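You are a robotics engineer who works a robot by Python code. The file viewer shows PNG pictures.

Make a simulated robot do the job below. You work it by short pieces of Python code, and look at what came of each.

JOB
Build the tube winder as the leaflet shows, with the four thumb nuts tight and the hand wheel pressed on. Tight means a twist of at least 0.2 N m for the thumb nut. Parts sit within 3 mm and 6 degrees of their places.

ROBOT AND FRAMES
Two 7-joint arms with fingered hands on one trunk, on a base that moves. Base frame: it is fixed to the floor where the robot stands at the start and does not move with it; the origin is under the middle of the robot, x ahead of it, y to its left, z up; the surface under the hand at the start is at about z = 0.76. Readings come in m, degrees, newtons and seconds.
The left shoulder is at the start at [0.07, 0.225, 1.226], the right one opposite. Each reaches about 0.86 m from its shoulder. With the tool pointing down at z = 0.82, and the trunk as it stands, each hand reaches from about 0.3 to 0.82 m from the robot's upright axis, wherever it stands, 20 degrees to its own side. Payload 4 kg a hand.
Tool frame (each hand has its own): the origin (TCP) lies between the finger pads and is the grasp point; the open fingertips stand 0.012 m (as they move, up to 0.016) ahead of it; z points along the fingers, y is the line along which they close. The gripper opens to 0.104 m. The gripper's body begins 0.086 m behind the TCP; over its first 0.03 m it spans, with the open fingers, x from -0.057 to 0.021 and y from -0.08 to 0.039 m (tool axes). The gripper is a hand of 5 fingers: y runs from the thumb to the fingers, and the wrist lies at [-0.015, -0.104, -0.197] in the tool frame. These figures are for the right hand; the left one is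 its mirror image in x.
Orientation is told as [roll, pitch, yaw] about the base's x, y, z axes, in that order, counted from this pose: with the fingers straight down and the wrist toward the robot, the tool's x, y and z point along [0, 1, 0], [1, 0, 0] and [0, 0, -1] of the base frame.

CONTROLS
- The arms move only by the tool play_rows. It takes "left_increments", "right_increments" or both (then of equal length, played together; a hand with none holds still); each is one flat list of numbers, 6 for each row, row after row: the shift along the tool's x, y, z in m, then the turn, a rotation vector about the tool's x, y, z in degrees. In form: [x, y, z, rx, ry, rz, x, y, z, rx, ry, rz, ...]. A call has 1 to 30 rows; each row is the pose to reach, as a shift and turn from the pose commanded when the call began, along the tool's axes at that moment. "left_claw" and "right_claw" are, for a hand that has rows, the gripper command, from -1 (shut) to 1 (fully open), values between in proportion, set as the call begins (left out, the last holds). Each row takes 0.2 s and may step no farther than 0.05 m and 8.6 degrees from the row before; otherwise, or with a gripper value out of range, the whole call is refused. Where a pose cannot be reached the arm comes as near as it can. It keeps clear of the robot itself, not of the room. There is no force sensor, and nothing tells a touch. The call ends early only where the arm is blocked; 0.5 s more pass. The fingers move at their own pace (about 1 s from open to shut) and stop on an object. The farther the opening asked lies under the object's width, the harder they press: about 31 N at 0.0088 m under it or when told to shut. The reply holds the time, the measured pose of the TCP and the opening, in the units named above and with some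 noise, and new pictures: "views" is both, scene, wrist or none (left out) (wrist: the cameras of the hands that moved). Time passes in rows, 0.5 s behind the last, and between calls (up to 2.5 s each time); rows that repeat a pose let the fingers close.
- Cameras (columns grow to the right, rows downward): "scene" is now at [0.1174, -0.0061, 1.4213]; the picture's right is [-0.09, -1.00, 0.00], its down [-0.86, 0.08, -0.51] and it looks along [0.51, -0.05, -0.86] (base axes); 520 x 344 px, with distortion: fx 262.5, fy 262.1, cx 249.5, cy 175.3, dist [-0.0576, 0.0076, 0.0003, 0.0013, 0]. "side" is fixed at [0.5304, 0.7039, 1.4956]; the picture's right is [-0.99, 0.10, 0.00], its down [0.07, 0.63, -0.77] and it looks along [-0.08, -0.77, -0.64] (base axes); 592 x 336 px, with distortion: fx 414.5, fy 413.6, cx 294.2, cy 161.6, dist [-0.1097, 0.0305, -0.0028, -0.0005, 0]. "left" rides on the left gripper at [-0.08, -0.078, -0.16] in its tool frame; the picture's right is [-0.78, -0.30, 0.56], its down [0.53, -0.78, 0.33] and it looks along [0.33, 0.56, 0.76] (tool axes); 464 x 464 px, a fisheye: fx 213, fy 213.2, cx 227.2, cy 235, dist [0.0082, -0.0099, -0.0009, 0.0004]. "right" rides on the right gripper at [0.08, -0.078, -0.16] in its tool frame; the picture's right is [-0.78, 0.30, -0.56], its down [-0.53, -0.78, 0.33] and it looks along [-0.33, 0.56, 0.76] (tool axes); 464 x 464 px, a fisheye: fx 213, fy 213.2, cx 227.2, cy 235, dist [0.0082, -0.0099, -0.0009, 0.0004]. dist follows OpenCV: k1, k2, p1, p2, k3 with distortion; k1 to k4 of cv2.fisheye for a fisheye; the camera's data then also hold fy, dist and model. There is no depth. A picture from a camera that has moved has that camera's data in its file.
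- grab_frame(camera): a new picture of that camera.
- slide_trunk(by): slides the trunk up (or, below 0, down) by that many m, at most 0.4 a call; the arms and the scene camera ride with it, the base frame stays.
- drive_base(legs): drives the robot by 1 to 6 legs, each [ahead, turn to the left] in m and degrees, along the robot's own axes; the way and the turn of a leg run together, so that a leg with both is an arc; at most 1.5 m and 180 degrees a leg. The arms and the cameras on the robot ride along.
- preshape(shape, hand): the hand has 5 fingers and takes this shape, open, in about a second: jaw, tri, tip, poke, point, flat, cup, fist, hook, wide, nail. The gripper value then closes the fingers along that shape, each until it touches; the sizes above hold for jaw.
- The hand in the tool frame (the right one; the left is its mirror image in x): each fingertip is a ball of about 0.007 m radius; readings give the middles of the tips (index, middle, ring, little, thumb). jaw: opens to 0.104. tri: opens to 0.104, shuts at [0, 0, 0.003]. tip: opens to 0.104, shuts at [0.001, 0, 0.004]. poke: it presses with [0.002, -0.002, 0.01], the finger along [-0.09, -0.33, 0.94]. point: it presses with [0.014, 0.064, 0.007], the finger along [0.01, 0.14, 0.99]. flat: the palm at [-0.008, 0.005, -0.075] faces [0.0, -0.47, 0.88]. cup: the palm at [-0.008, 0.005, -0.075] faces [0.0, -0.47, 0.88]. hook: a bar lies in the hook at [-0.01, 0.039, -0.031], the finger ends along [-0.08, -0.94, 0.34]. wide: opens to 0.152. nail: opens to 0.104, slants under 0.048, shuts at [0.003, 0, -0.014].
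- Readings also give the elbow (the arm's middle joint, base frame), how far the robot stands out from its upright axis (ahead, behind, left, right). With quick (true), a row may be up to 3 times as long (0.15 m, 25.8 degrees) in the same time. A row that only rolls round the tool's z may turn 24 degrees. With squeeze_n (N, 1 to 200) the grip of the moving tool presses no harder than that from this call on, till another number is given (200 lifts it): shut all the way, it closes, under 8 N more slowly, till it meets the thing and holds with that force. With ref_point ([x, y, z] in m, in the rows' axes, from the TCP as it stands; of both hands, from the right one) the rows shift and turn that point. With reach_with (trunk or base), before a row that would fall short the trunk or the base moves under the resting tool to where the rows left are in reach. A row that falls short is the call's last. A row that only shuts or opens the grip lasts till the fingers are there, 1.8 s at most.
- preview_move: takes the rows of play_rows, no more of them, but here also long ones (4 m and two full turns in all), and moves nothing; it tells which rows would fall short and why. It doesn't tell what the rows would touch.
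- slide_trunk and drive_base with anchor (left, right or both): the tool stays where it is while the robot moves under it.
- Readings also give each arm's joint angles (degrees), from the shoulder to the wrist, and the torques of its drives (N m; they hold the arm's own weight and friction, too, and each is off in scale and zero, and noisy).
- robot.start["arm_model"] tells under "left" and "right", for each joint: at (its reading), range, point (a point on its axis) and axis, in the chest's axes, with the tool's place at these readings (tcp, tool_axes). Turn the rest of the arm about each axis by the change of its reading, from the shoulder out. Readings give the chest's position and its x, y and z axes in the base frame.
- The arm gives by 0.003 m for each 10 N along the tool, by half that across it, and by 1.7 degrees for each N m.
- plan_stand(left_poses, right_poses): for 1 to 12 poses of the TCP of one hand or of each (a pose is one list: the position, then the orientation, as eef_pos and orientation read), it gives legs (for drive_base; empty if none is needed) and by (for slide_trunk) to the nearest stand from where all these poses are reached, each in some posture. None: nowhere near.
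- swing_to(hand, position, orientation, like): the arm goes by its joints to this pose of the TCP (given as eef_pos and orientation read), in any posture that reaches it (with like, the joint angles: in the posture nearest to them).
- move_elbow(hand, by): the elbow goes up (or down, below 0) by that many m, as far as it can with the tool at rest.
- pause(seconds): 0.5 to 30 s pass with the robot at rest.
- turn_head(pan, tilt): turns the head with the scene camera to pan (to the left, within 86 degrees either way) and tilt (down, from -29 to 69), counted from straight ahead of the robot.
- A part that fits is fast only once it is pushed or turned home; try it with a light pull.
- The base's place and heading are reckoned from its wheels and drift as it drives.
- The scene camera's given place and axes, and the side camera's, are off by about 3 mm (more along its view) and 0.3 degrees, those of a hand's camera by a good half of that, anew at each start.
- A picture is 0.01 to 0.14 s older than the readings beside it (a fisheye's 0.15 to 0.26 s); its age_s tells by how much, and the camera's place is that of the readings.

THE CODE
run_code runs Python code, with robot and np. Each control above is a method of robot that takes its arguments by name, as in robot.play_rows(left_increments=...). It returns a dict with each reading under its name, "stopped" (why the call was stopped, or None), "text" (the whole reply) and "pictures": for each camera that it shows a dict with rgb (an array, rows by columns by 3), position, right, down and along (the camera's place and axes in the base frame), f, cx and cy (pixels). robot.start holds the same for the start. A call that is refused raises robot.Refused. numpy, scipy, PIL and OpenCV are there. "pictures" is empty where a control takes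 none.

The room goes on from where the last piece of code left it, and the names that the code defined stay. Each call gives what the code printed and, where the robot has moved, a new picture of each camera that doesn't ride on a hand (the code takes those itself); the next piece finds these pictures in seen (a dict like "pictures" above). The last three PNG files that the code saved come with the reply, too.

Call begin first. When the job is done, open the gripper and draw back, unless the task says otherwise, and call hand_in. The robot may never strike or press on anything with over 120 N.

Request:
begin()

```text
The code runs in /workdir/runs/start0.
time: 0.0
left_eef_pos: [0.5585, 0.2371, 1.0864]
left_orientation: [-0.1, 0.0, 0.1]
left_finger_gap: 0.1037
left_shape: jaw
left_fingertips: [[-0.0062, 0.0583, 0.0033], [0.0112, 0.0589, 0.0042], [0.0274, 0.0597, 0.0001], [0.0433, 0.0577, -0.0192], [-0.0005, -0.059, 0.0017]]
left_joint angles: [46.9, 24.6, -13.9, 112.5, 28.7, -113.9, 23.3]
left_joint torques: [16.11, 2.93, 2.66, 2.72, -0.16, 0.57, 0.03]
left_elbow: [0.3031, 0.36, 1.0355]
right_eef_pos: [0.4145, -0.2216, 1.0342]
right_orientation: [0.0, 0.0, 0.0]
right_finger_gap: 0.1037
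right_shape: jaw
right_fingertips: [[0.0061, 0.0585, 0.0042], [-0.011, 0.0583, 0.0038], [-0.028, 0.0588, -0.0004], [-0.0421, 0.057, -0.0185], [-0.0004, -0.0587, 0.0024]]
right_joint angles: [29.3, 40.2, -16.6, 143.4, 39.3, -114.9, 45.6]
right_joint torques: [10.7, 4.26, 3.69, 1.68, -0.37, 0.56, -0.36]
right_elbow: [0.2112, -0.4356, 1.014]
trunk travel left (down, up): [-0.721, 0.219]
robot x, y, heading: [0.0013, 0.0005, 0.0]
stands out: [0.635, 0.27, 0.429, 0.508]
chest position: [0.0012, -0.0017, 1.2254]
chest axes: [[1.0, 0.0, -0.0002], [0.0, 1.0, 0.0], [0.0002, 0.0, 1.0]]
head pan, tilt: [-5.2, 59.3]
at 0 s; pictures: scene, side
```

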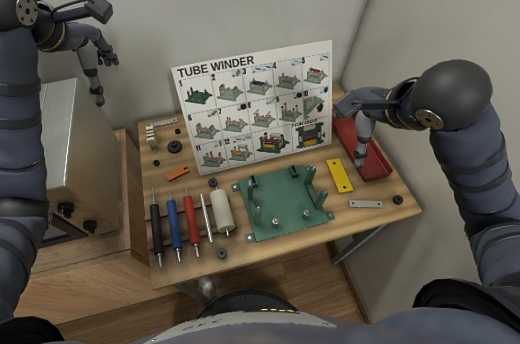

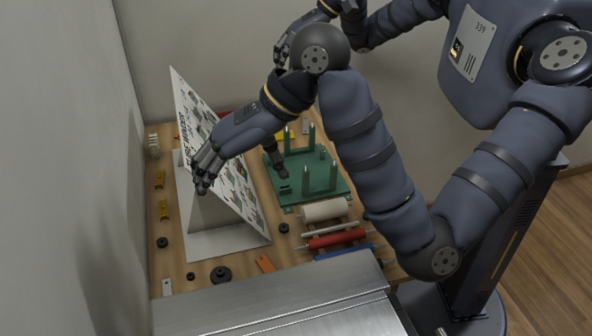

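```python
import numpy as np, cv2, os, json
from PIL import Image
print(os.getcwd())
print(robot.start.keys())
print(json.dumps(robot.start["arm_model"], default=str)[:3000])
def save(name, rgb, s=2):
    im = Image.fromarray(np.asarray(rgb).astype(np.uint8))
    if s!=1: im = im.resize((int(im.width*s), int(im.height*s)), Image.LANCZOS)
    im.save(name)
r = robot.grab_frame(camera="scene")
print(r.keys())
print({k:(v if k!='rgb' else v.shape) for k,v in r['pictures']['scene'].items()})
save('scene.png', r['pictures']['scene']['rgb'],3)
for c in ['left','right']:
    r = robot.grab_frame(camera=c)
    print({k:(v if k!='rgb' else v.shape) for k,v in r['pictures'][c].items()})
    save(c+'.png', r['pictures'][c]['rgb'],2)
```

```text
/workdir/runs/start0
dict_keys(['stopped', 'text', 'time', 'left_eef_pos', 'left_orientation', 'left_finger_gap', 'left_shape', 'left_fingertips', 'left_joint angles', 'left_joint torques', 'left_elbow', 'right_eef_pos', 'right_orientation', 'right_finger_gap', 'right_shape', 'right_fingertips', 'right_joint angles', 'right_joint torques', 'right_elbow', 'trunk travel left (down, up)', 'robot x, y, heading', 'stands out', 'chest position', 'chest axes', 'head pan, tilt', 'pictures', 'arm_model'])
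{"left": {"at": [46.94, 24.6, -13.95, 112.46, 28.75, -113.93, 23.3], "range": [[-66.0, 170.0], [-23.0, 147.0], [-147.0, 147.0], [2.0, 144.0], [-164.0, 164.0], [-115.0, 115.0], [-172.0, 172.0]], "point": [[0.0698, 0.155, 0.0001], [0.0698, 0.225, 0.0001], [0.1356, 0.2662, -0.0614], [0.3038, 0.358, -0.1919], [0.3639, 0.3282, -0.1163], [0.4538, 0.2519, 0.0585], [0.4869, 0.2519, 0.0146]], "axis": [[0.0, -1.0, 0.0], [0.6827, 0.0, 0.7307], [-0.6644, -0.4163, 0.6207], [0.1307, -0.8824, -0.4519], [-0.4262, 0.3616, -0.8292], [-0.3159, -0.9184, -0.2381], [-0.6019, 0.0, 0.7985]], "slides": [false, false, false, false, false, false, false], "tcp": [0.5583, 0.2369, -0.1387], "tool_axes": [[0.0, 1.0, 0.0], [1.0, 0.0, 0.0002], [0.0002, 0.0, -1.0]]}, "right": {"at": [29.27, 40.22, -16.56, 143.36, 39.35, -114.91, 45.6], "range": [[-66.0, 170.0], [-23.0, 147.0], [-147.0, 147.0], [2.0, 144.0], [-164.0, 164.0], [-115.0, 115.0], [-172.0, 172.0]], "point": [[0.0698, -0.155, 0.0001], [0.0698, -0.225, 0.0001], [0.1068, -0.2889, -0.0659], [0.2116, -0.4337, -0.2135], [0.256, -0.3737, -0.1453], [0.3093, -0.2371, 0.0062], [0.3424, -0.2371, -0.0377]], "axis": [[0.0, -1.0, 0.0], [-0.8722, 0.0, -0.4891], [0.3735, -0.6457, -0.666], [-0.0542, -0.7319, 0.6792], [0.253, 0.648, 0.7184], [0.5705, -0.6997, 0.4301], [0.602, 0.0, -0.7985]], "slides": [false, false, false, false, false, false, false], "tcp": [0.4138, -0.2221, -0.191], "tool_axes": [[0.0, 1.0, 0.0001], [1.0, 0.0, 0.0003], [0.0003, 0.0001, -1.0]]}}
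dict_keys(['stopped', 'text', 'taken', 'pictures'])
{'position': array([ 0.1174, -0.0061,  1.4213]), 'right': array([-0.0912, -0.9958,  0.    ]), 'down': array([-0.8565,  0.0784, -0.5102]), 'along': array([ 0.5081, -0.0465, -0.86  ]), 'f': 262.5, 'cx': 249.5, 'cy': 175.3, 'fy': 262.1, 'dist': array([-0.0576,  0.0076,  0.0003,  0.0013,  0.    ]), 'model': 'radial', 'age_s': 0.022, 'rgb': (344, 520, 3)}
{'position': array([0.48  , 0.1559, 1.2476]), 'right': array([-0.2957, -0.776 , -0.557 ]), 'down': array([-0.7768,  0.5347, -0.3327]), 'along': array([ 0.5561,  0.3343, -0.7609]), 'f': 213.0, 'cx': 227.2, 'cy': 235.0, 'fy': 213.2, 'dist': array([ 0.0082, -0.0099, -0.0009,  0.0004]), 'model': 'fisheye', 'age_s': 0.227, 'rgb': (464, 464, 3)}
{'position': array([ 0.3368, -0.1424,  1.1949]), 'right': array([ 0.2978, -0.7757,  0.5566]), 'down': array([-0.7762, -0.5361, -0.3319]), 'along': array([ 0.5558, -0.3331, -0.7616]), 'f': 213.0, 'cx': 227.2, 'cy': 235.0, 'fy': 213.2, 'dist': array([ 0.0082, -0.0099, -0.0009,  0.0004]), 'model': 'fisheye', 'age_s': 0.253, 'rgb': (464, 464, 3)}
at 0 s; pictures: scene.png, left.png, right.png
```

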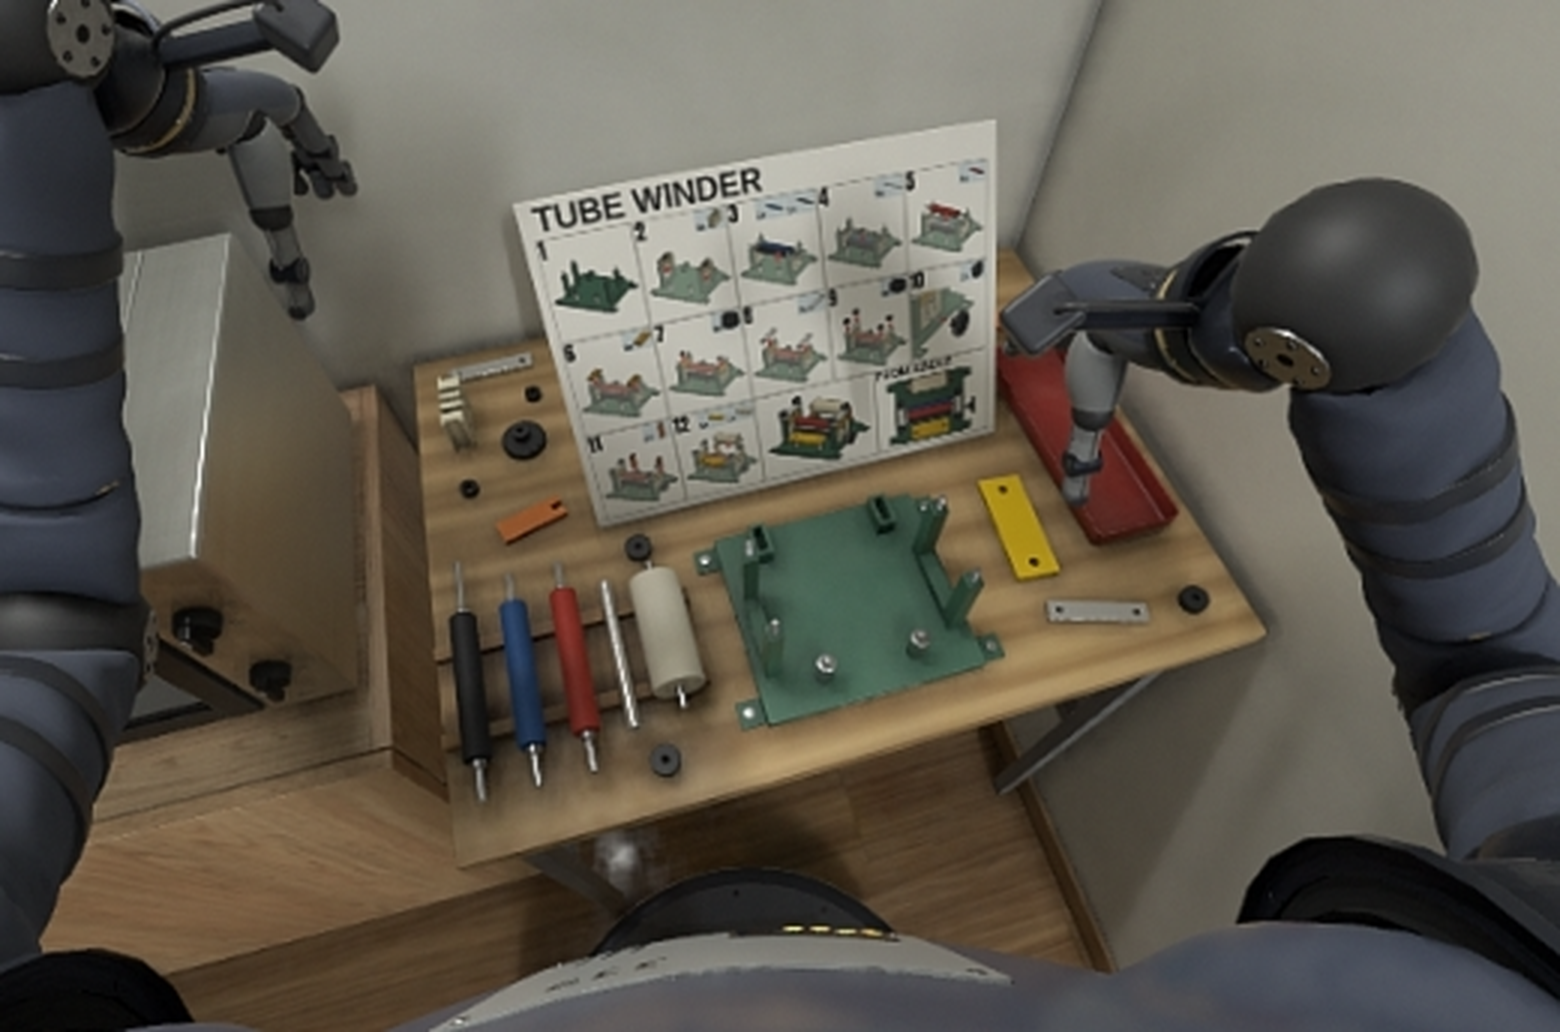

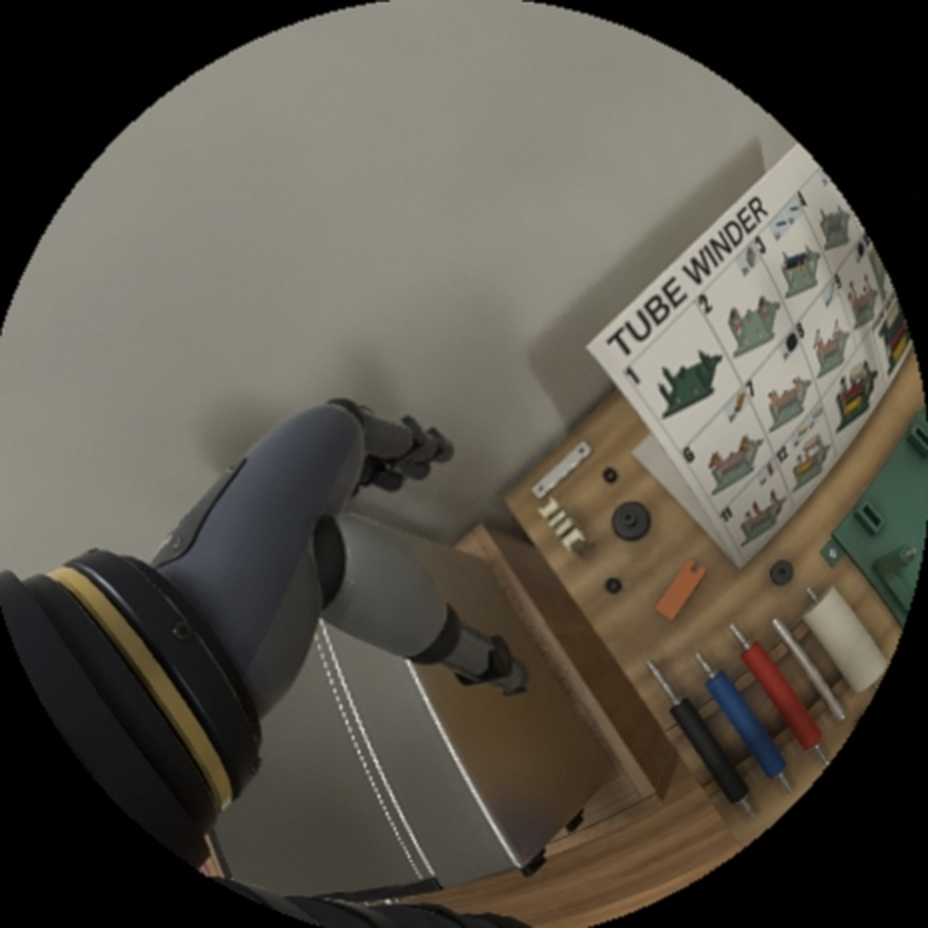

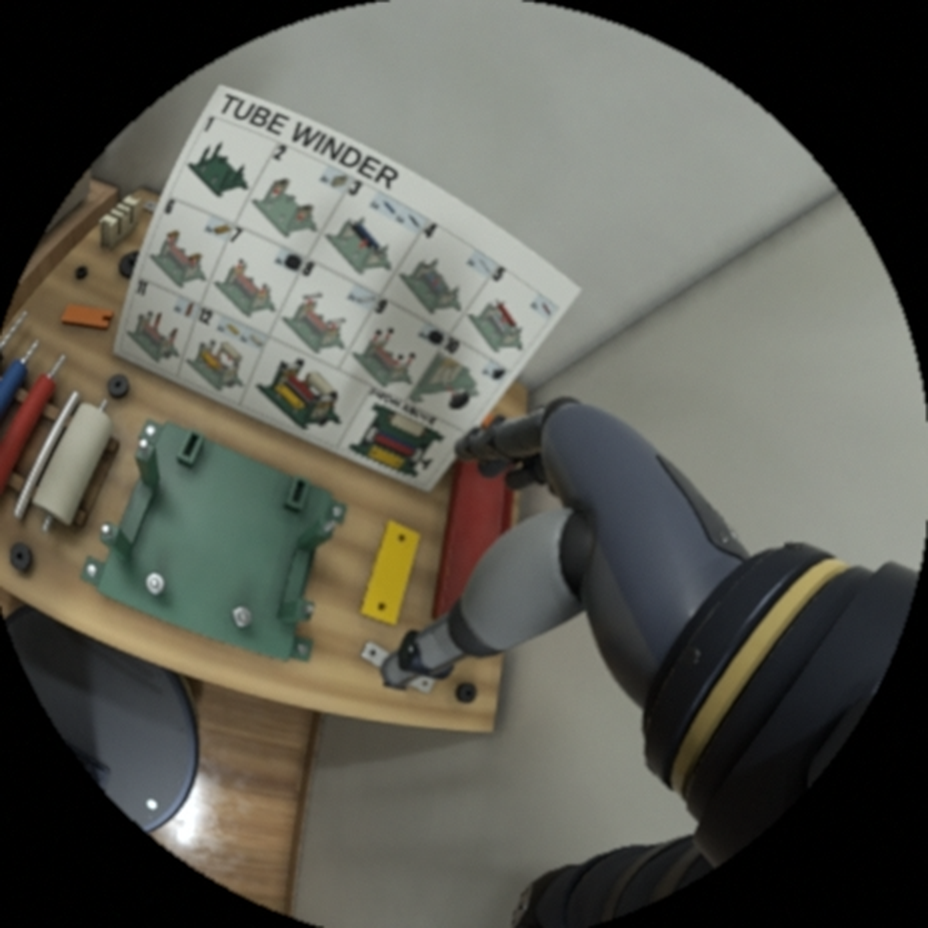

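```python
lib = r'''
import numpy as np, cv2, pickle
from PIL import Image, ImageDraw
from scipy.spatial.transform import Rotation as Rot
def save(name, rgb, s=1):
    im = Image.fromarray(np.clip(np.asarray(rgb),0,255).astype(np.uint8))
    if s!=1: im = im.resize((int(im.width*s), int(im.height*s)), Image.LANCZOS)
    im.save(name)
def camR(p): return np.array([p['right'],p['down'],p['along']],float)
def camRo(p):
    R=camR(p); u,s,vt=np.linalg.svd(R); return u@vt
def proj(p, P):
    P=np.asarray(P,float); sh=P.shape[:-1]
    Q=(P.reshape(-1,3)-np.asarray(p['position']))@camRo(p).T
    d=np.asarray(p['dist'])
    if p['model']=='fisheye':
        r=np.hypot(Q[:,0],Q[:,1]); th=np.arctan2(r,Q[:,2])
        thd=th*(1+d[0]*th**2+d[1]*th**4+d[2]*th**6+d[3]*th**8)
        s=thd/np.maximum(r,1e-12)
        x=Q[:,0]*s; y=Q[:,1]*s
        bad=th>1.3
    else:
        z=np.maximum(Q[:,2],1e-6)
        a=Q[:,0]/z; b=Q[:,1]/z; r2=a*a+b*b
        k=1+d[0]*r2+d[1]*r2**2+d[4]*r2**3
        x=a*k+2*d[2]*a*b+d[3]*(r2+2*a*a); y=b*k+d[2]*(r2+2*b*b)+2*d[3]*a*b
        bad=(r2>2.5)
    uv=np.stack([x*p['f']+p['cx'], y*p['fy']+p['cy']],-1)
    uv[bad]=-1000
    return uv.reshape(*sh,2)
def ray(p, uv):
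    uv=np.asarray(uv,float); sh=uv.shape[:-1]; uv=uv.reshape(-1,2)
    x=(uv[:,0]-p['cx'])/p['f']; y=(uv[:,1]-p['cy'])/p['fy']
    d=np.asarray(p['dist'])
    if p['model']=='fisheye':
        thd=np.hypot(x,y); th=thd.copy()
        for i in range(20):
            th=thd/(1+d[0]*th**2+d[1]*th**4+d[2]*th**6+d[3]*th**8)
        s=np.sin(th)/np.maximum(thd,1e-12)
        Q=np.stack([x*s,y*s,np.cos(th)],-1)
    else:
        a=x.copy(); b=y.copy()
        for i in range(30):
            r2=a*a+b*b; k=1+d[0]*r2+d[1]*r2**2+d[4]*r2**3
            a,b=(x-2*d[2]*a*b-d[3]*(r2+2*a*a))/k,(y-d[2]*(r2+2*b*b)-2*d[3]*a*b)/k
        Q=np.stack([a,b,np.ones_like(a)],-1); Q/=np.linalg.norm(Q,axis=1,keepdims=True)
    return (Q@camRo(p)).reshape(*sh,3)
def onz(p, uv, z):
    d=ray(p,uv); c=np.asarray(p['position'])
    t=(z-c[2])/d[...,2]
    return c+d*t[...,None]
def tri(obs):
    A=np.zeros((3,3)); b=np.zeros(3); rs=[]
    for p,uv in obs:
        d=ray(p,uv); c=np.asarray(p['position']); M=np.eye(3)-np.outer(d,d); A+=M; b+=M@c; rs.append((M,c))
    X=np.linalg.solve(A,b)
    return X, np.array([np.linalg.norm(M@(X-c)) for M,c in rs])
def sample(p, P, interp=cv2.INTER_CUBIC):
    uv=proj(p,P).astype(np.float32)
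    return cv2.remap(np.asarray(p['rgb']).astype(np.uint8), uv[...,0], uv[...,1], interp, borderValue=(0,0,0))
def plane_img(p, o, ex, ey, w, h, res):
    # o: top-left, ex: right, ey: down
    i,j=np.meshgrid(np.arange(int(round(w/res))),np.arange(int(round(h/res))))
    P=np.asarray(o)+i[...,None]*res*np.asarray(ex)+j[...,None]*res*np.asarray(ey)
    return sample(p,P)
def ortho(p, x0,x1,y0,y1,z,res=0.001,grid=0.05):
    # up = +x, left = +y
    img=plane_img(p,[x1,y1,z],[0,-1,0],[-1,0,0],y1-y0,x1-x0,res)
    img=np.ascontiguousarray(img)
    if grid:
        for x in np.arange(np.ceil(x0/grid-1e-6)*grid,x1+1e-9,grid):
            r=int(round((x1-x)/res)); cv2.line(img,(0,r),(12,r),(0,255,255),1); cv2.putText(img,'%.3f'%x,(14,r+4),cv2.FONT_HERSHEY_SIMPLEX,0.4,(0,255,255),1)
            for y in np.arange(np.ceil(y0/grid-1e-6)*grid,y1+1e-9,grid):
                c=int(round((y1-y)/res)); cv2.drawMarker(img,(c,r),(0,255,255),cv2.MARKER_CROSS,5,1)
        for y in np.arange(np.ceil(y0/grid-1e-6)*grid,y1+1e-9,grid):
            c=int(round((y1-y)/res)); cv2.line(img,(c,0),(c,12),(0,255,255),1); cv2.putText(img,'%.3f'%y,(c-18,24),cv2.FONT_HERSHEY_SIMPLEX,0.4,(0,255,255),1)
    return img
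def vcam(p, target, fov=30, size=800, up=(0,0,1)):
    c=np.asarray(p['position'],float); a=np.asarray(target,float)-c; a/=np.linalg.norm(a)
    r=np.cross(a,up); r/=np.linalg.norm(r); d=np.cross(a,r)
    W,H=(size,size) if np.isscalar(size) else size
    f=W/2/np.tan(np.radians(fov/2))
    i,j=np.meshgrid(np.arange(W),np.arange(H))
    P=c+a+((i-W/2)/f)[...,None]*r+((j-H/2)/f)[...,None]*d
    return dict(position=c,right=r,down=d,along=a,f=f,fy=f,cx=W/2,cy=H/2,dist=np.zeros(5),model='radial',rgb=sample(p,P))
R0=np.array([[0,1,0],[1,0,0],[0,0,-1]],float).T
def ori2R(o): return Rot.from_euler('xyz',o,degrees=True).as_matrix()@R0
def R2ori(R): return Rot.from_matrix(R@R0.T).as_euler('xyz',degrees=True)
'''
open('lib.py','w').write(lib); exec(lib)
np.set_printoptions(precision=4, suppress=True, linewidth=160)
def grab(c, n=1):
    ps=[robot.grab_frame(camera=c)['pictures'][c] for i in range(n)]
    p=dict(ps[-1]); p['rgb']=np.mean([q['rgb'] for q in ps],0).round().astype(np.uint8); return p
P0={c:grab(c,3) for c in ['scene','side','left','right']}
save('a.png', ortho(P0['scene'],0.15,0.8,-0.55,0.4,0.76,0.0008))
save('b.png', P0['side']['rgb'],2.5)
save('c.png', ortho(P0['side'],0.15,0.85,-0.55,0.4,0.76,0.0008))
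```

```text
at 0 s; pictures: a.png, b.png, c.png
```

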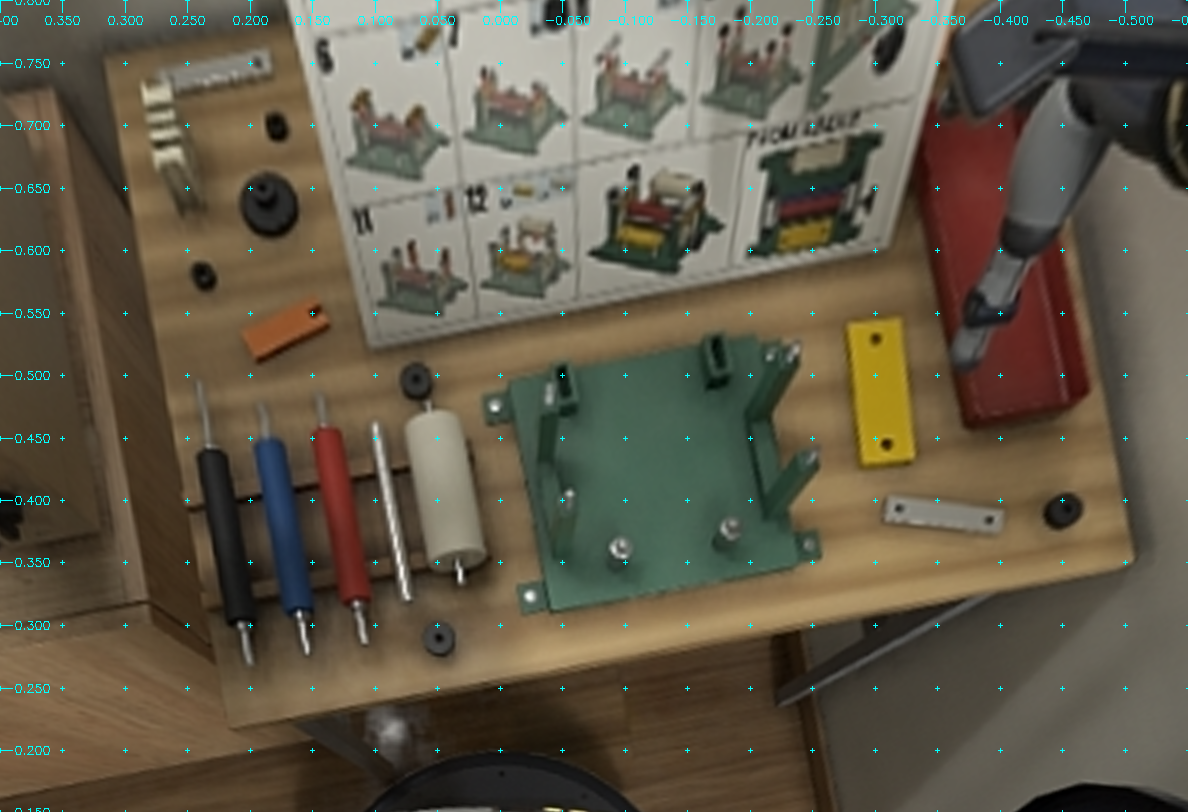

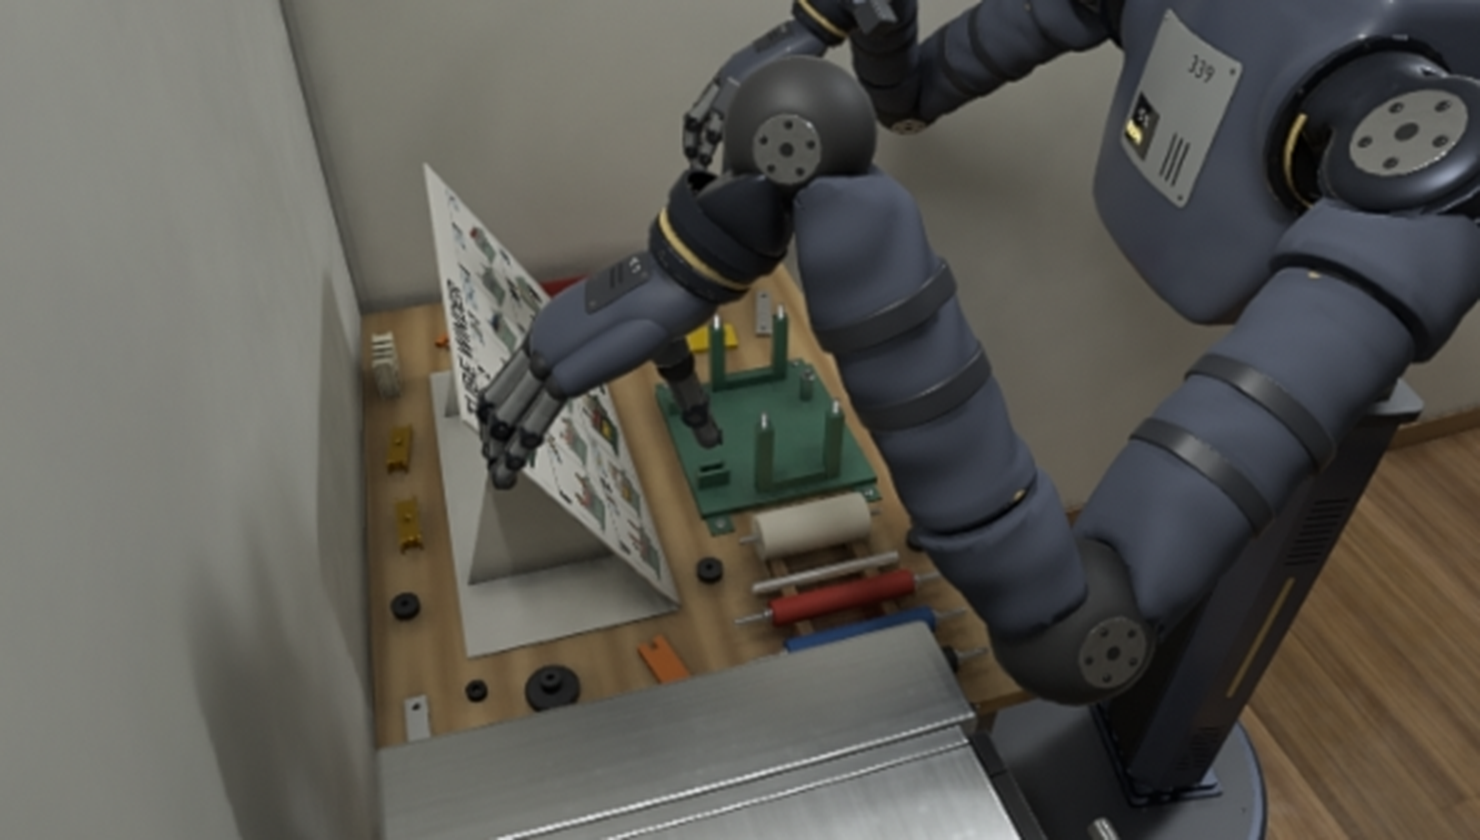

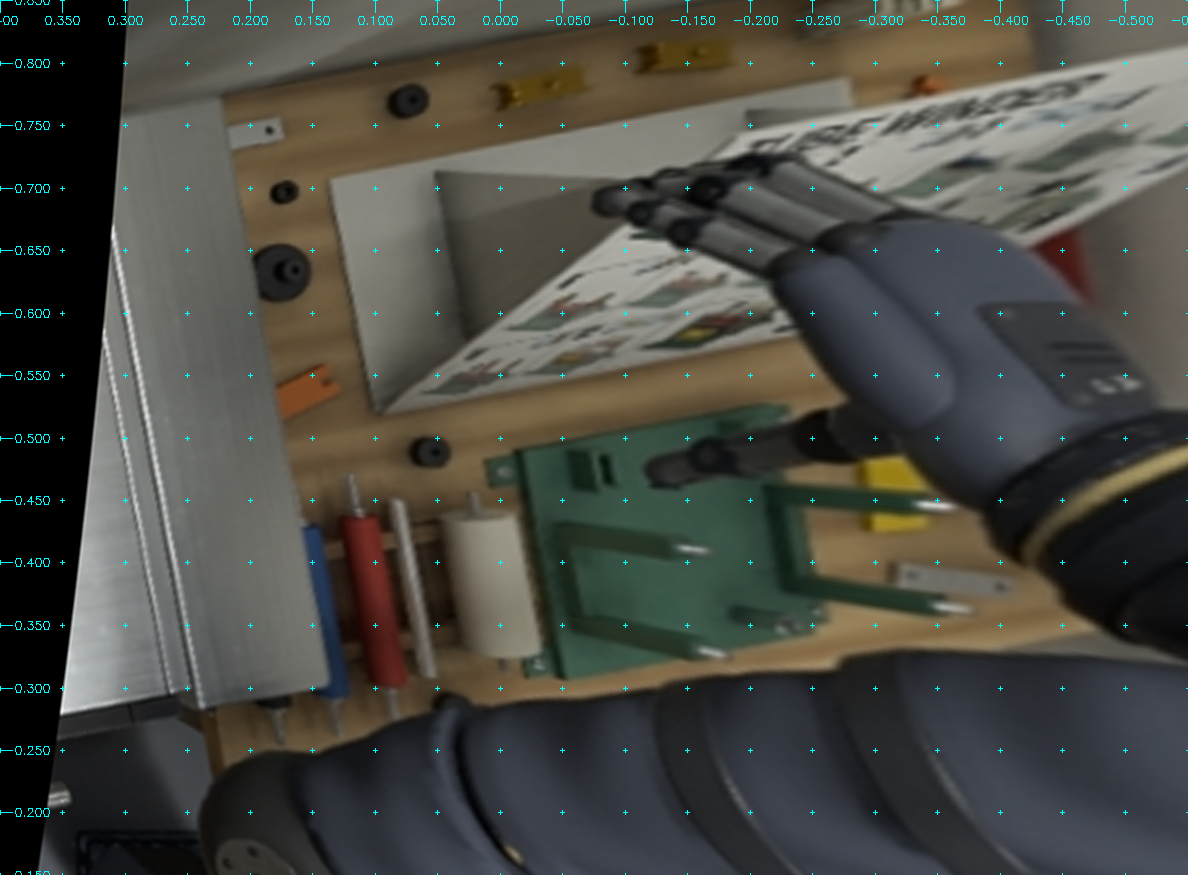

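```python
def U(u,v,s): return ((u+.5)/s-.5,(v+.5)/s-.5)
S,D,L,Rr=P0['scene'],P0['side'],P0['left'],P0['right']
TL=tri([(S,U(513,204,3)),(Rr,U(219,86,2)),(L,U(586,347,2))]); print('TL',TL)
TR=tri([(S,U(996,120,3)),(Rr,U(580,290,2)),(D,U(425,163,2.5))]); print('TR',TR)
BL=tri([(S,U(601,527,3)),(Rr,U(114,353,2)),(L,U(740,568,2)),(D,U(680,607,2.5))]); print('BL',BL)
BR=tri([(S,U(995,432,3)),(Rr,U(428,491,2))]); print('BR',BR)
print('table BL',tri([(S,U(414,365,3)),(L,U(503,496,2))]))
print('table FR',tri([(S,U(1266,632,3)),(Rr,U(493,731,2))]))
print('oven top front right',tri([(S,U(194,560,3)),(L,U(522,868,2)),(D,U(975,716,2.5))]))
print('nut',tri([(S,U(638,546,3)),(L,U(782,572,2)),(Rr,U(118,385,2)),(D,U(709,568,2.5))]))
print('cab corner',tri([(S,U(376,384,3)),(L,U(482,523,2))]))
print('oven back', onz(S,U(229,233,3),1.0))
tl,tr,bl,br=TL[0],TR[0],BL[0],BR[0]
ex=(tr-tl+br-bl); ex/=np.linalg.norm(ex); ey=(bl-tl+br-tr); ey/=np.linalg.norm(ey)
print(ex,ey,np.linalg.norm(tr-tl),np.linalg.norm(bl-tl), np.degrees(np.arctan2(ex[0],-ex[1])))
save('a.png',plane_img(Rr,tl-0.01*ex-0.01*ey,ex,ey,0.44,0.32,0.0004))
print(robot.start['text'])
```

```text
TL (array([0.6696, 0.1332, 1.0196]), array([0.0014, 0.0013, 0.0002]))
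TR (array([ 0.7446, -0.2783,  1.0242]), array([0.0008, 0.0022, 0.0021]))
BL (array([0.5191, 0.1013, 0.7632]), array([0.001 , 0.0018, 0.001 , 0.0006]))
BR (array([ 0.6067, -0.3123,  0.7538]), array([0.0021, 0.0021]))
table BL (array([0.7546, 0.3165, 0.7604]), array([0., 0.]))
table FR (array([ 0.3567, -0.5173,  0.7478]), array([0.001, 0.001]))
oven top front right (array([0.3667, 0.3501, 0.966 ]), array([0.0266, 0.011 , 0.024 ]))
nut (array([0.4894, 0.0646, 0.7716]), array([0.0013, 0.0011, 0.0019, 0.0005]))
cab corner (array([0.7446, 0.3653, 0.7451]), array([0.001, 0.001]))
oven back [0.6914 0.3793 1.    ]
[ 0.1933 -0.9811 -0.0058] [-0.4774 -0.1089 -0.8719] 0.418371769848912 0.29907577106115946 11.147888384600806
time: 0.0
left_eef_pos: [0.5585, 0.2371, 1.0864]
left_orientation: [-0.1, 0.0, 0.1]
left_finger_gap: 0.1037
left_shape: jaw
left_fingertips: [[-0.0062, 0.0583, 0.0033], [0.0112, 0.0589, 0.0042], [0.0274, 0.0597, 0.0001], [0.0433, 0.0577, -0.0192], [-0.0005, -0.059, 0.0017]]
left_joint angles: [46.9, 24.6, -13.9, 112.5, 28.7, -113.9, 23.3]
left_joint torques: [16.11, 2.93, 2.66, 2.72, -0.16, 0.57, 0.03]
left_elbow: [0.3031, 0.36, 1.0355]
right_eef_pos: [0.4145, -0.2216, 1.0342]
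right_orientation: [0.0, 0.0, 0.0]
right_finger_gap: 0.1037
right_shape: jaw
right_fingertips: [[0.0061, 0.0585, 0.0042], [-0.011, 0.0583, 0.0038], [-0.028, 0.0588, -0.0004], [-0.0421, 0.057, -0.0185], [-0.0004, -0.0587, 0.0024]]
right_joint angles: [29.3, 40.2, -16.6, 143.4, 39.3, -114.9, 45.6]
right_joint torques: [10.7, 4.26, 3.69, 1.68, -0.37, 0.56, -0.36]
right_elbow: [0.2112, -0.4356, 1.014]
trunk travel left (down, up): [-0.721, 0.219]
robot x, y, heading: [0.0013, 0.0005, 0.0]
stands out: [0.635, 0.27, 0.429, 0.508]
chest position: [0.0012, -0.0017, 1.2254]
chest axes: [[1.0, 0.0, -0.0002], [0.0, 1.0, 0.0], [0.0002, 0.0, 1.0]]
head pan, tilt: [-5.2, 59.3]
at 0 s; pictures: a.png
```

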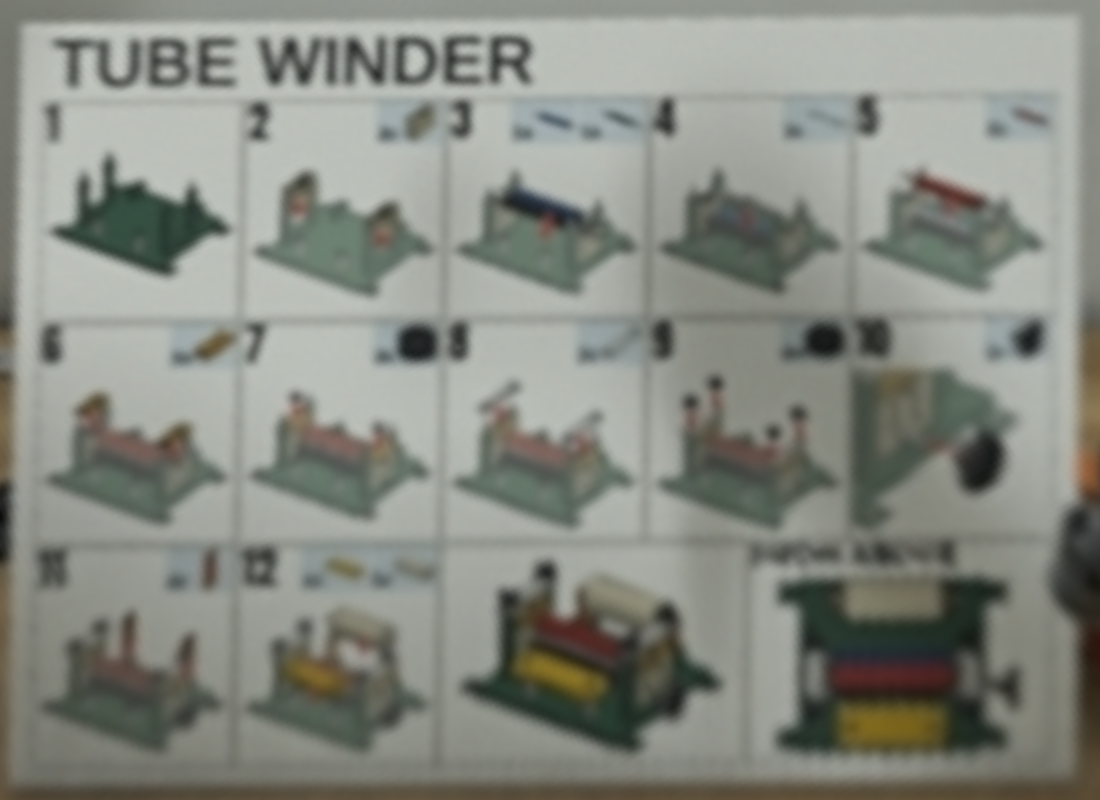

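```python
print('oven top front right',tri([(S,U(194,560,3)),(L,U(522,868,2)),(D,U(925,620,2.5))]))
print('oven bottom front right',tri([(S,U(356,690,3)),(L,U(617,768,2))]))
print('wall corner', tri([(S,U(1016,252,3)),(Rr,U(527,387,2)),(D,U(362,310,2.5))]))
# right wall: floor skirting
for uv in [(995,728),(1110,968)]: print('skirt', onz(S,U(*uv,3),0.06))
for uv in [(318,715),(293,910)]: print('skirt', onz(Rr,U(*uv,2),0.06))
lib2 = r'''
AM=robot.start['arm_model']
def fk(h,q,chest):
    m=AM[h]; R=np.eye(3); t=np.zeros(3); pts=[]; axs=[]
    for i in range(7):
        a=np.array(m['axis'][i]); a=a/np.linalg.norm(a); p=np.array(m['point'][i])
        pts.append(R@p+t); axs.append(R@a)
        th=np.radians(q[i]-m['at'][i]); K=np.array([[0,-a[2],a[1]],[a[2],0,-a[0]],[-a[1],a[0],0]])
        Ri=np.eye(3)+np.sin(th)*K+(1-np.cos(th))*K@K
        t=R@(p-Ri@p)+t; R=R@Ri
    tcp=R@np.array(m['tcp'])+t; Rt=R@np.array(m['tool_axes']).T
    cp,cR=chest
    return cR@tcp+cp, cR@Rt, np.array(pts)@cR.T+cp, np.array(axs)@cR.T
def chest_of(r): return np.array(r['chest position']), np.array(r['chest axes']).T
def ik(h,p,R,q0,chest,iters=100,margin=2):
    lo,hi=np.array(AM[h]['range']).T; lo=lo+margin; hi=hi-margin
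    q=np.clip(np.array(q0,float),lo,hi)
    for k in range(iters):
        pp,RR,pts,axs=fk(h,q,chest)
        e=np.r_[p-pp,0.25*Rot.from_matrix(R@RR.T).as_rotvec()]
        if np.linalg.norm(e)<2e-4: break
        J=np.vstack([np.cross(axs,pp-pts).T,0.25*axs.T])
        free=np.ones(7,bool)
        for _ in range(3):
            Jf=J*free
            dq=np.degrees(Jf.T@np.linalg.solve(Jf@Jf.T+1e-4*np.eye(6),e))
            blk=((q<=lo+1e-6)&(dq<0))|((q>=hi-1e-6)&(dq>0))
            if not blk.any(): break
            free&=~blk
        dq*=min(1,15/max(np.abs(dq).max(),1e-9))
        q=np.clip(q+dq,lo,hi)
    return q,np.linalg.norm(e)
ST=dict(robot.start)
CMD={h:(np.array(ST[h+'_eef_pos']),ori2R(ST[h+'_orientation'])) for h in ['left','right']}
def meas(h): return np.array(ST[h+'_eef_pos']),ori2R(ST[h+'_orientation'])
def upd(r):
    for k,v in r.items():
        if k not in('pictures',): ST[k]=v
    return r
def sync(h=None):
    for hh in ([h] if h else ['left','right']): CMD[hh]=meas(hh)
def status(h):
    p,R=meas(h); cp,cR=CMD[h]
    print(h,'pos',p,'ori',np.round(R2ori(R),1),'err mm',np.round((p-cp)*1000,1),'deg',np.round(np.degrees(Rot.from_matrix(R@cR.T).as_rotvec()),1),'gap',ST[h+'_finger_gap'],'q',ST[h+'_joint angles'],'elb',ST[h+'_elbow'],'t',ST['time'])
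def interp(p0,R0_,p1,R1,step=0.03,astep=7.0,nmin=1):
    rv=Rot.from_matrix(R0_.T@R1).as_rotvec()
    n=max(nmin,int(np.ceil(np.linalg.norm(p1-p0)/step-1e-9)),int(np.ceil(np.degrees(np.linalg.norm(rv))/astep-1e-9)))
    return [(p0+(p1-p0)*k/n, R0_@Rot.from_rotvec(rv*k/n).as_matrix()) for k in range(1,n+1)]
def rows_of(h,poses):
    p0,Rc=CMD[h]; out=[]
    for p,R in poses:
        out+=list(Rc.T@(p-p0))+list(np.degrees(Rot.from_matrix(Rc.T@R).as_rotvec()))
    return [float(x) for x in out]
def play(h,poses,claw=None,quiet=False,**kw):
    r=None
    i=0
    while i<len(poses):
        ch=poses[i:i+30]
        # keep turn from the call's start under 170 deg
        Rc=CMD[h][1]
        for k,(p,R) in enumerate(ch):
            if np.degrees(Rot.from_matrix(Rc.T@R).magnitude())>170: ch=ch[:k]; break
        a={h+'_increments':rows_of(h,ch)}
        if claw is not None and i==0: a[h+'_claw']=float(claw)
        r=upd(robot.play_rows(**a,**kw))
        i+=len(ch)
        extra=[l for l in r['text'].split('\n') if l.split(':')[0] not in KNOWN and l.strip()]
        if r['stopped'] or extra:
            print('STOPPED:',r['stopped'],extra)
        if r['stopped']:
            CMD[h]=ch[-1]; status(h); sync(h); return r
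        CMD[h]=ch[-1]
    if not quiet: status(h)
    return r
KNOWN=set(l.split(':')[0] for l in robot.start['text'].split('\n'))
def path(h,wps,step=0.03,astep=7.0):
    p,R=CMD[h]; out=[]
    for p1,R1 in wps:
        p1=p if p1 is None else np.array(p1,float); R1=R if R1 is None else (ori2R(R1) if np.ndim(R1)==1 else R1)
        out+=interp(p,R,p1,R1,step,astep); p,R=p1,R1
    return out
def move(h,p=None,R=None,step=0.03,astep=7.0,**kw):
    return play(h,path(h,[(p,R)],step,astep),**kw)
def rel(h,d,step=0.03,**kw):
    return move(h,CMD[h][0]+np.array(d),None,step,**kw)
def preview(h,wps):
    p,R=CMD[h]; ps=[]
    for p1,R1 in wps:
        p=p if p1 is None else np.array(p1,float); R=R if R1 is None else (ori2R(R1) if np.ndim(R1)==1 else R1); ps.append((p,R))
    r=robot.preview_move(**{h+'_increments':rows_of(h,ps)})
    return r['text']
def grab(c, n=1):
    ps=[robot.grab_frame(camera=c)['pictures'][c] for i in range(n)]
    p=dict(ps[-1]); p['rgb']=np.mean([q['rgb'] for q in ps],0).round().astype(np.uint8)
    if c in('left','right'): p['tool']=CMD[c]
    return p
def U(u,v,s): return ((u+.5)/s-.5,(v+.5)/s-.5)
CAMP={'left':np.array([-0.08,-0.078,-0.16]),'right':np.array([0.08,-0.078,-0.16])}
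'''
open('lib2.py','w').write(lib2); exec(lib2)
for h in ['left','right']:
    p,R,pts,ax=fk(h,ST[h+'_joint angles'],chest_of(ST)); print(p,R2ori(R),pts)
    print((P0[h]['position']-CMD[h][0])@CMD[h][1], camR(P0[h])@CMD[h][1])
print(preview('left',[([0.50,0.1,1.0],[0,-20,0])]))
```

```text
oven top front right (array([0.3745, 0.3203, 0.9987]), array([0.0004, 0.001 , 0.0009]))
oven bottom front right (array([0.3749, 0.3193, 0.7553]), array([0.0027, 0.0027]))
wall corner (array([ 0.8857, -0.4083,  0.7624]), array([0.0084, 0.0062, 0.0066]))
skirt [ 0.4724 -0.4717  0.06  ]
skirt [ 0.0833 -0.5598  0.06  ]
skirt [ 0.2629 -0.5238  0.06  ]
skirt [-0.3688 -0.657   0.06  ]
[0.5595 0.2354 1.0866] [-0.0161 -0.0617  0.0473] [[0.071  0.1533 1.2255]
 [0.071  0.2233 1.2255]
 [0.1367 0.2645 1.1639]
 [0.3048 0.3563 1.0333]
 [0.3649 0.3266 1.1089]
 [0.4548 0.2504 1.2837]
 [0.488  0.2504 1.2399]]
[-0.0813 -0.0786 -0.1611] [[-0.7745 -0.2971  0.5584]
 [ 0.5366 -0.7759  0.3318]
 [ 0.3347  0.5567  0.7603]]
[ 0.415  -0.2236  1.0345] [-0.0009 -0.0786  0.032 ] [[ 0.071  -0.1567  1.2255]
 [ 0.071  -0.2267  1.2255]
 [ 0.108  -0.2906  1.1595]
 [ 0.2129 -0.4353  1.0119]
 [ 0.2572 -0.3753  1.0801]
 [ 0.3103 -0.2386  1.2316]
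 [ 0.3434 -0.2386  1.1877]]
[ 0.0792 -0.0777 -0.1607] [[-0.7757  0.2978 -0.5566]
 [-0.5361 -0.7762  0.3319]
 [-0.3331  0.5558  0.7616]]
every row is in reach
left fingertips at the last pose, as now bent (base frame): [[0.555, 0.094, 1.018], [0.557, 0.111, 1.017], [0.556, 0.128, 1.021], [0.547, 0.143, 1.038], [0.445, 0.1, 0.978]]
at 0 s; pictures: scene, side
```

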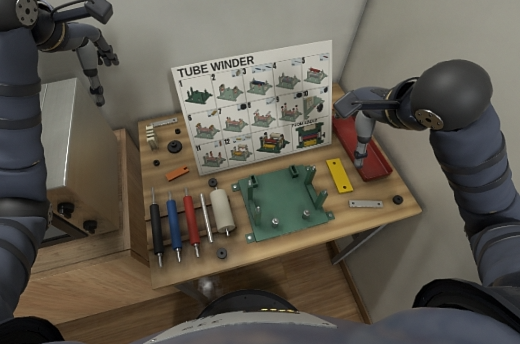

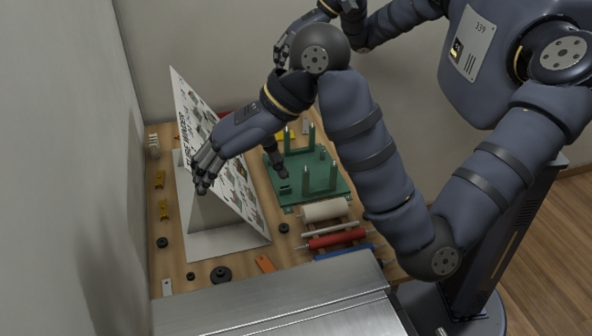

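```python
lib3 = r'''
TH=np.radians(10.6)
RT=Rot.from_euler('z',TH).as_matrix()   # table frame -> base
T0=np.zeros(3)
def W(u,v,z): return RT@np.array([u,v,z],float)+T0
def toT(P): return (np.asarray(P)-T0)@RT
def TR_(roll=0,pitch=0,yaw=0): return RT@ori2R([roll,pitch,yaw])
def sdbox(P,lo,hi):
    lo=np.array(lo);hi=np.array(hi); q=np.abs(P-(lo+hi)/2)-(hi-lo)/2
    return np.linalg.norm(np.maximum(q,0),axis=-1)+np.minimum(q.max(-1),0)
def room(P):
    Q=toT(P); out={}
    out['back']=0.805-Q[...,0]; out['rwall']=Q[...,1]+0.568
    out['table']=sdbox(Q,[0.25,-0.562,0.72],[0.8,0.175,0.76])
    out['oven']=sdbox(Q,[0.40,0.245,0.7],[0.76,0.75,1.002])
    out['cab']=sdbox(Q,[0.33,0.215,0.0],[0.8,0.9,0.755])
    c,s=np.cos(np.radians(30)),np.sin(np.radians(30))
    d=Q-np.array([0.532,0,0.762]); Lq=np.stack([d[...,0]*s+d[...,2]*c,d[...,1],d[...,0]*c-d[...,2]*s],-1)
    out['leaf']=sdbox(Lq,[0,-0.416,-0.002],[0.299,0.009,0.004])
    for k,(lo,hi) in EXTRA.items(): out[k]=sdbox(Q,lo,hi)
    return out
EXTRA={'jig':([0.30,-0.32,0.76],[0.47,-0.09,0.86]),'rolls':([0.28,-0.06,0.76],[0.52,0.17,0.815])}
def hand_spheres(h,gap=0.104):
    g=gap/2+0.007
    S=[]
    def seg(a,b,r0,r1,n):
        for t in np.linspace(0,1,n): S.append(list(np.array(a)*(1-t)+np.array(b)*t)+[r0*(1-t)+r1*t])
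    for x,zt in [(0.006,0.004),(-0.011,0.004),(-0.028,0),(-0.043,-0.015)]:
        kn=[x*1.1+0.003,0.022,-0.088]; mid=[x,0.022+(g-0.022)*0.5+0.022,-0.045]
        seg([x,g,zt],mid,0.008,0.010,5); seg(mid,kn,0.010,0.013,4)
    seg([0,-g,0.002],[0,-0.045,-0.06],0.009,0.014,5); seg([0,-0.045,-0.06],[-0.005,-0.04,-0.115],0.014,0.024,4)
    for x in [0.002,-0.036]: seg([x,0.012,-0.098],[x*0.6-0.007,-0.055,-0.14],0.022,0.026,4)
    seg([-0.015,-0.07,-0.152],[-0.015,-0.104,-0.197],0.042,0.045,3)
    S.append([-0.015,-0.137,-0.241,0.052])
    S.append([0.083,-0.083,-0.168,0.028]); S.append([0.05,-0.095,-0.185,0.02])
    S=np.array(S)
    if h=='left': S[:,0]*=-1
    return S
def body_spheres(h,q,chest,gap=0.104):
    p,R,pts,ax=fk(h,q,chest); S=hand_spheres(h,gap)
    C=list(S[:,:3]@R.T+p); r=list(S[:,3])
    for t in np.linspace(0,1,7):
        C.append(pts[1]*(1-t)+pts[3]*t); r.append(0.07)
        C.append(pts[3]*(1-t)+pts[5]*t); r.append(0.066*(1-t)+0.05*t)
    return np.array(C),np.array(r)
def clear(h,q,chest=None,gap=0.104,skip=()):
    C,r=body_spheres(h,q,chest or chest_of(ST),gap)
    return {k:round(float((v-r).min()),3) for k,v in room(C).items() if k not in skip}
def hclear(h,p,R,gap=0.104):
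    S=hand_spheres(h,gap); C=S[:,:3]@R.T+p
    return {k:round(float((v-S[:,3]).min()),3) for k,v in room(C).items()}
def sim(h,wps,gap=0.104,verbose=True,skip=()):
    ps=path(h,wps); q=np.array(ST[h+'_joint angles']); ch=chest_of(ST); worst={}; emax=0
    for p,R in ps:
        q,e=ik(h,p,R,q,ch,margin=0.5); emax=max(emax,e)
        for k,v in clear(h,q,ch,gap,skip).items(): worst[k]=min(worst.get(k,9),v)
    if verbose: print('sim',h,'q',np.round(q),'emax',round(emax,4),{k:v for k,v in worst.items() if v<0.1},'elbow',fk(h,q,ch)[2][3])
    return q,emax,worst
def drawmodel(p,s=2,hs=('left','right')):
    img=cv2.resize(np.asarray(p['rgb']),None,fx=s,fy=s,interpolation=cv2.INTER_CUBIC)
    for h in hs:
        C,r=body_spheres(h,ST[h+'_joint angles'],chest_of(ST),ST[h+'_finger_gap'])
        uv=proj(p,C)
        for c,rr,w in zip(C,r,uv):
            d=np.linalg.norm(c-p['position'])
            if w[0]>-500 and d>rr*1.3:
                dz=d if p['model']=='fisheye' else (c-p['position'])@p['along']
                cv2.circle(img,(int((w[0]+.5)*s),int((w[1]+.5)*s)),int(rr/dz*p['f']*s),(0,255,0),1)
    return img
'''
open('lib3.py','w').write(lib3); exec(lib3)
for h in ['left','right']: print(clear(h,ST[h+'_joint angles']))
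save('a.png',drawmodel(P0['side'],2.5)); save('b.png',drawmodel(P0['scene'],2.5))
```

```text
{'back': 0.132, 'rwall': 0.602, 'table': 0.228, 'oven': -0.023, 'cab': 0.208, 'leaf': 0.115, 'jig': 0.319, 'rolls': 0.181}
{'back': 0.366, 'rwall': 0.031, 'table': 0.209, 'oven': 0.469, 'cab': 0.563, 'leaf': 0.216, 'jig': 0.163, 'rolls': 0.304}
at 0 s; pictures: a.png, b.png
```

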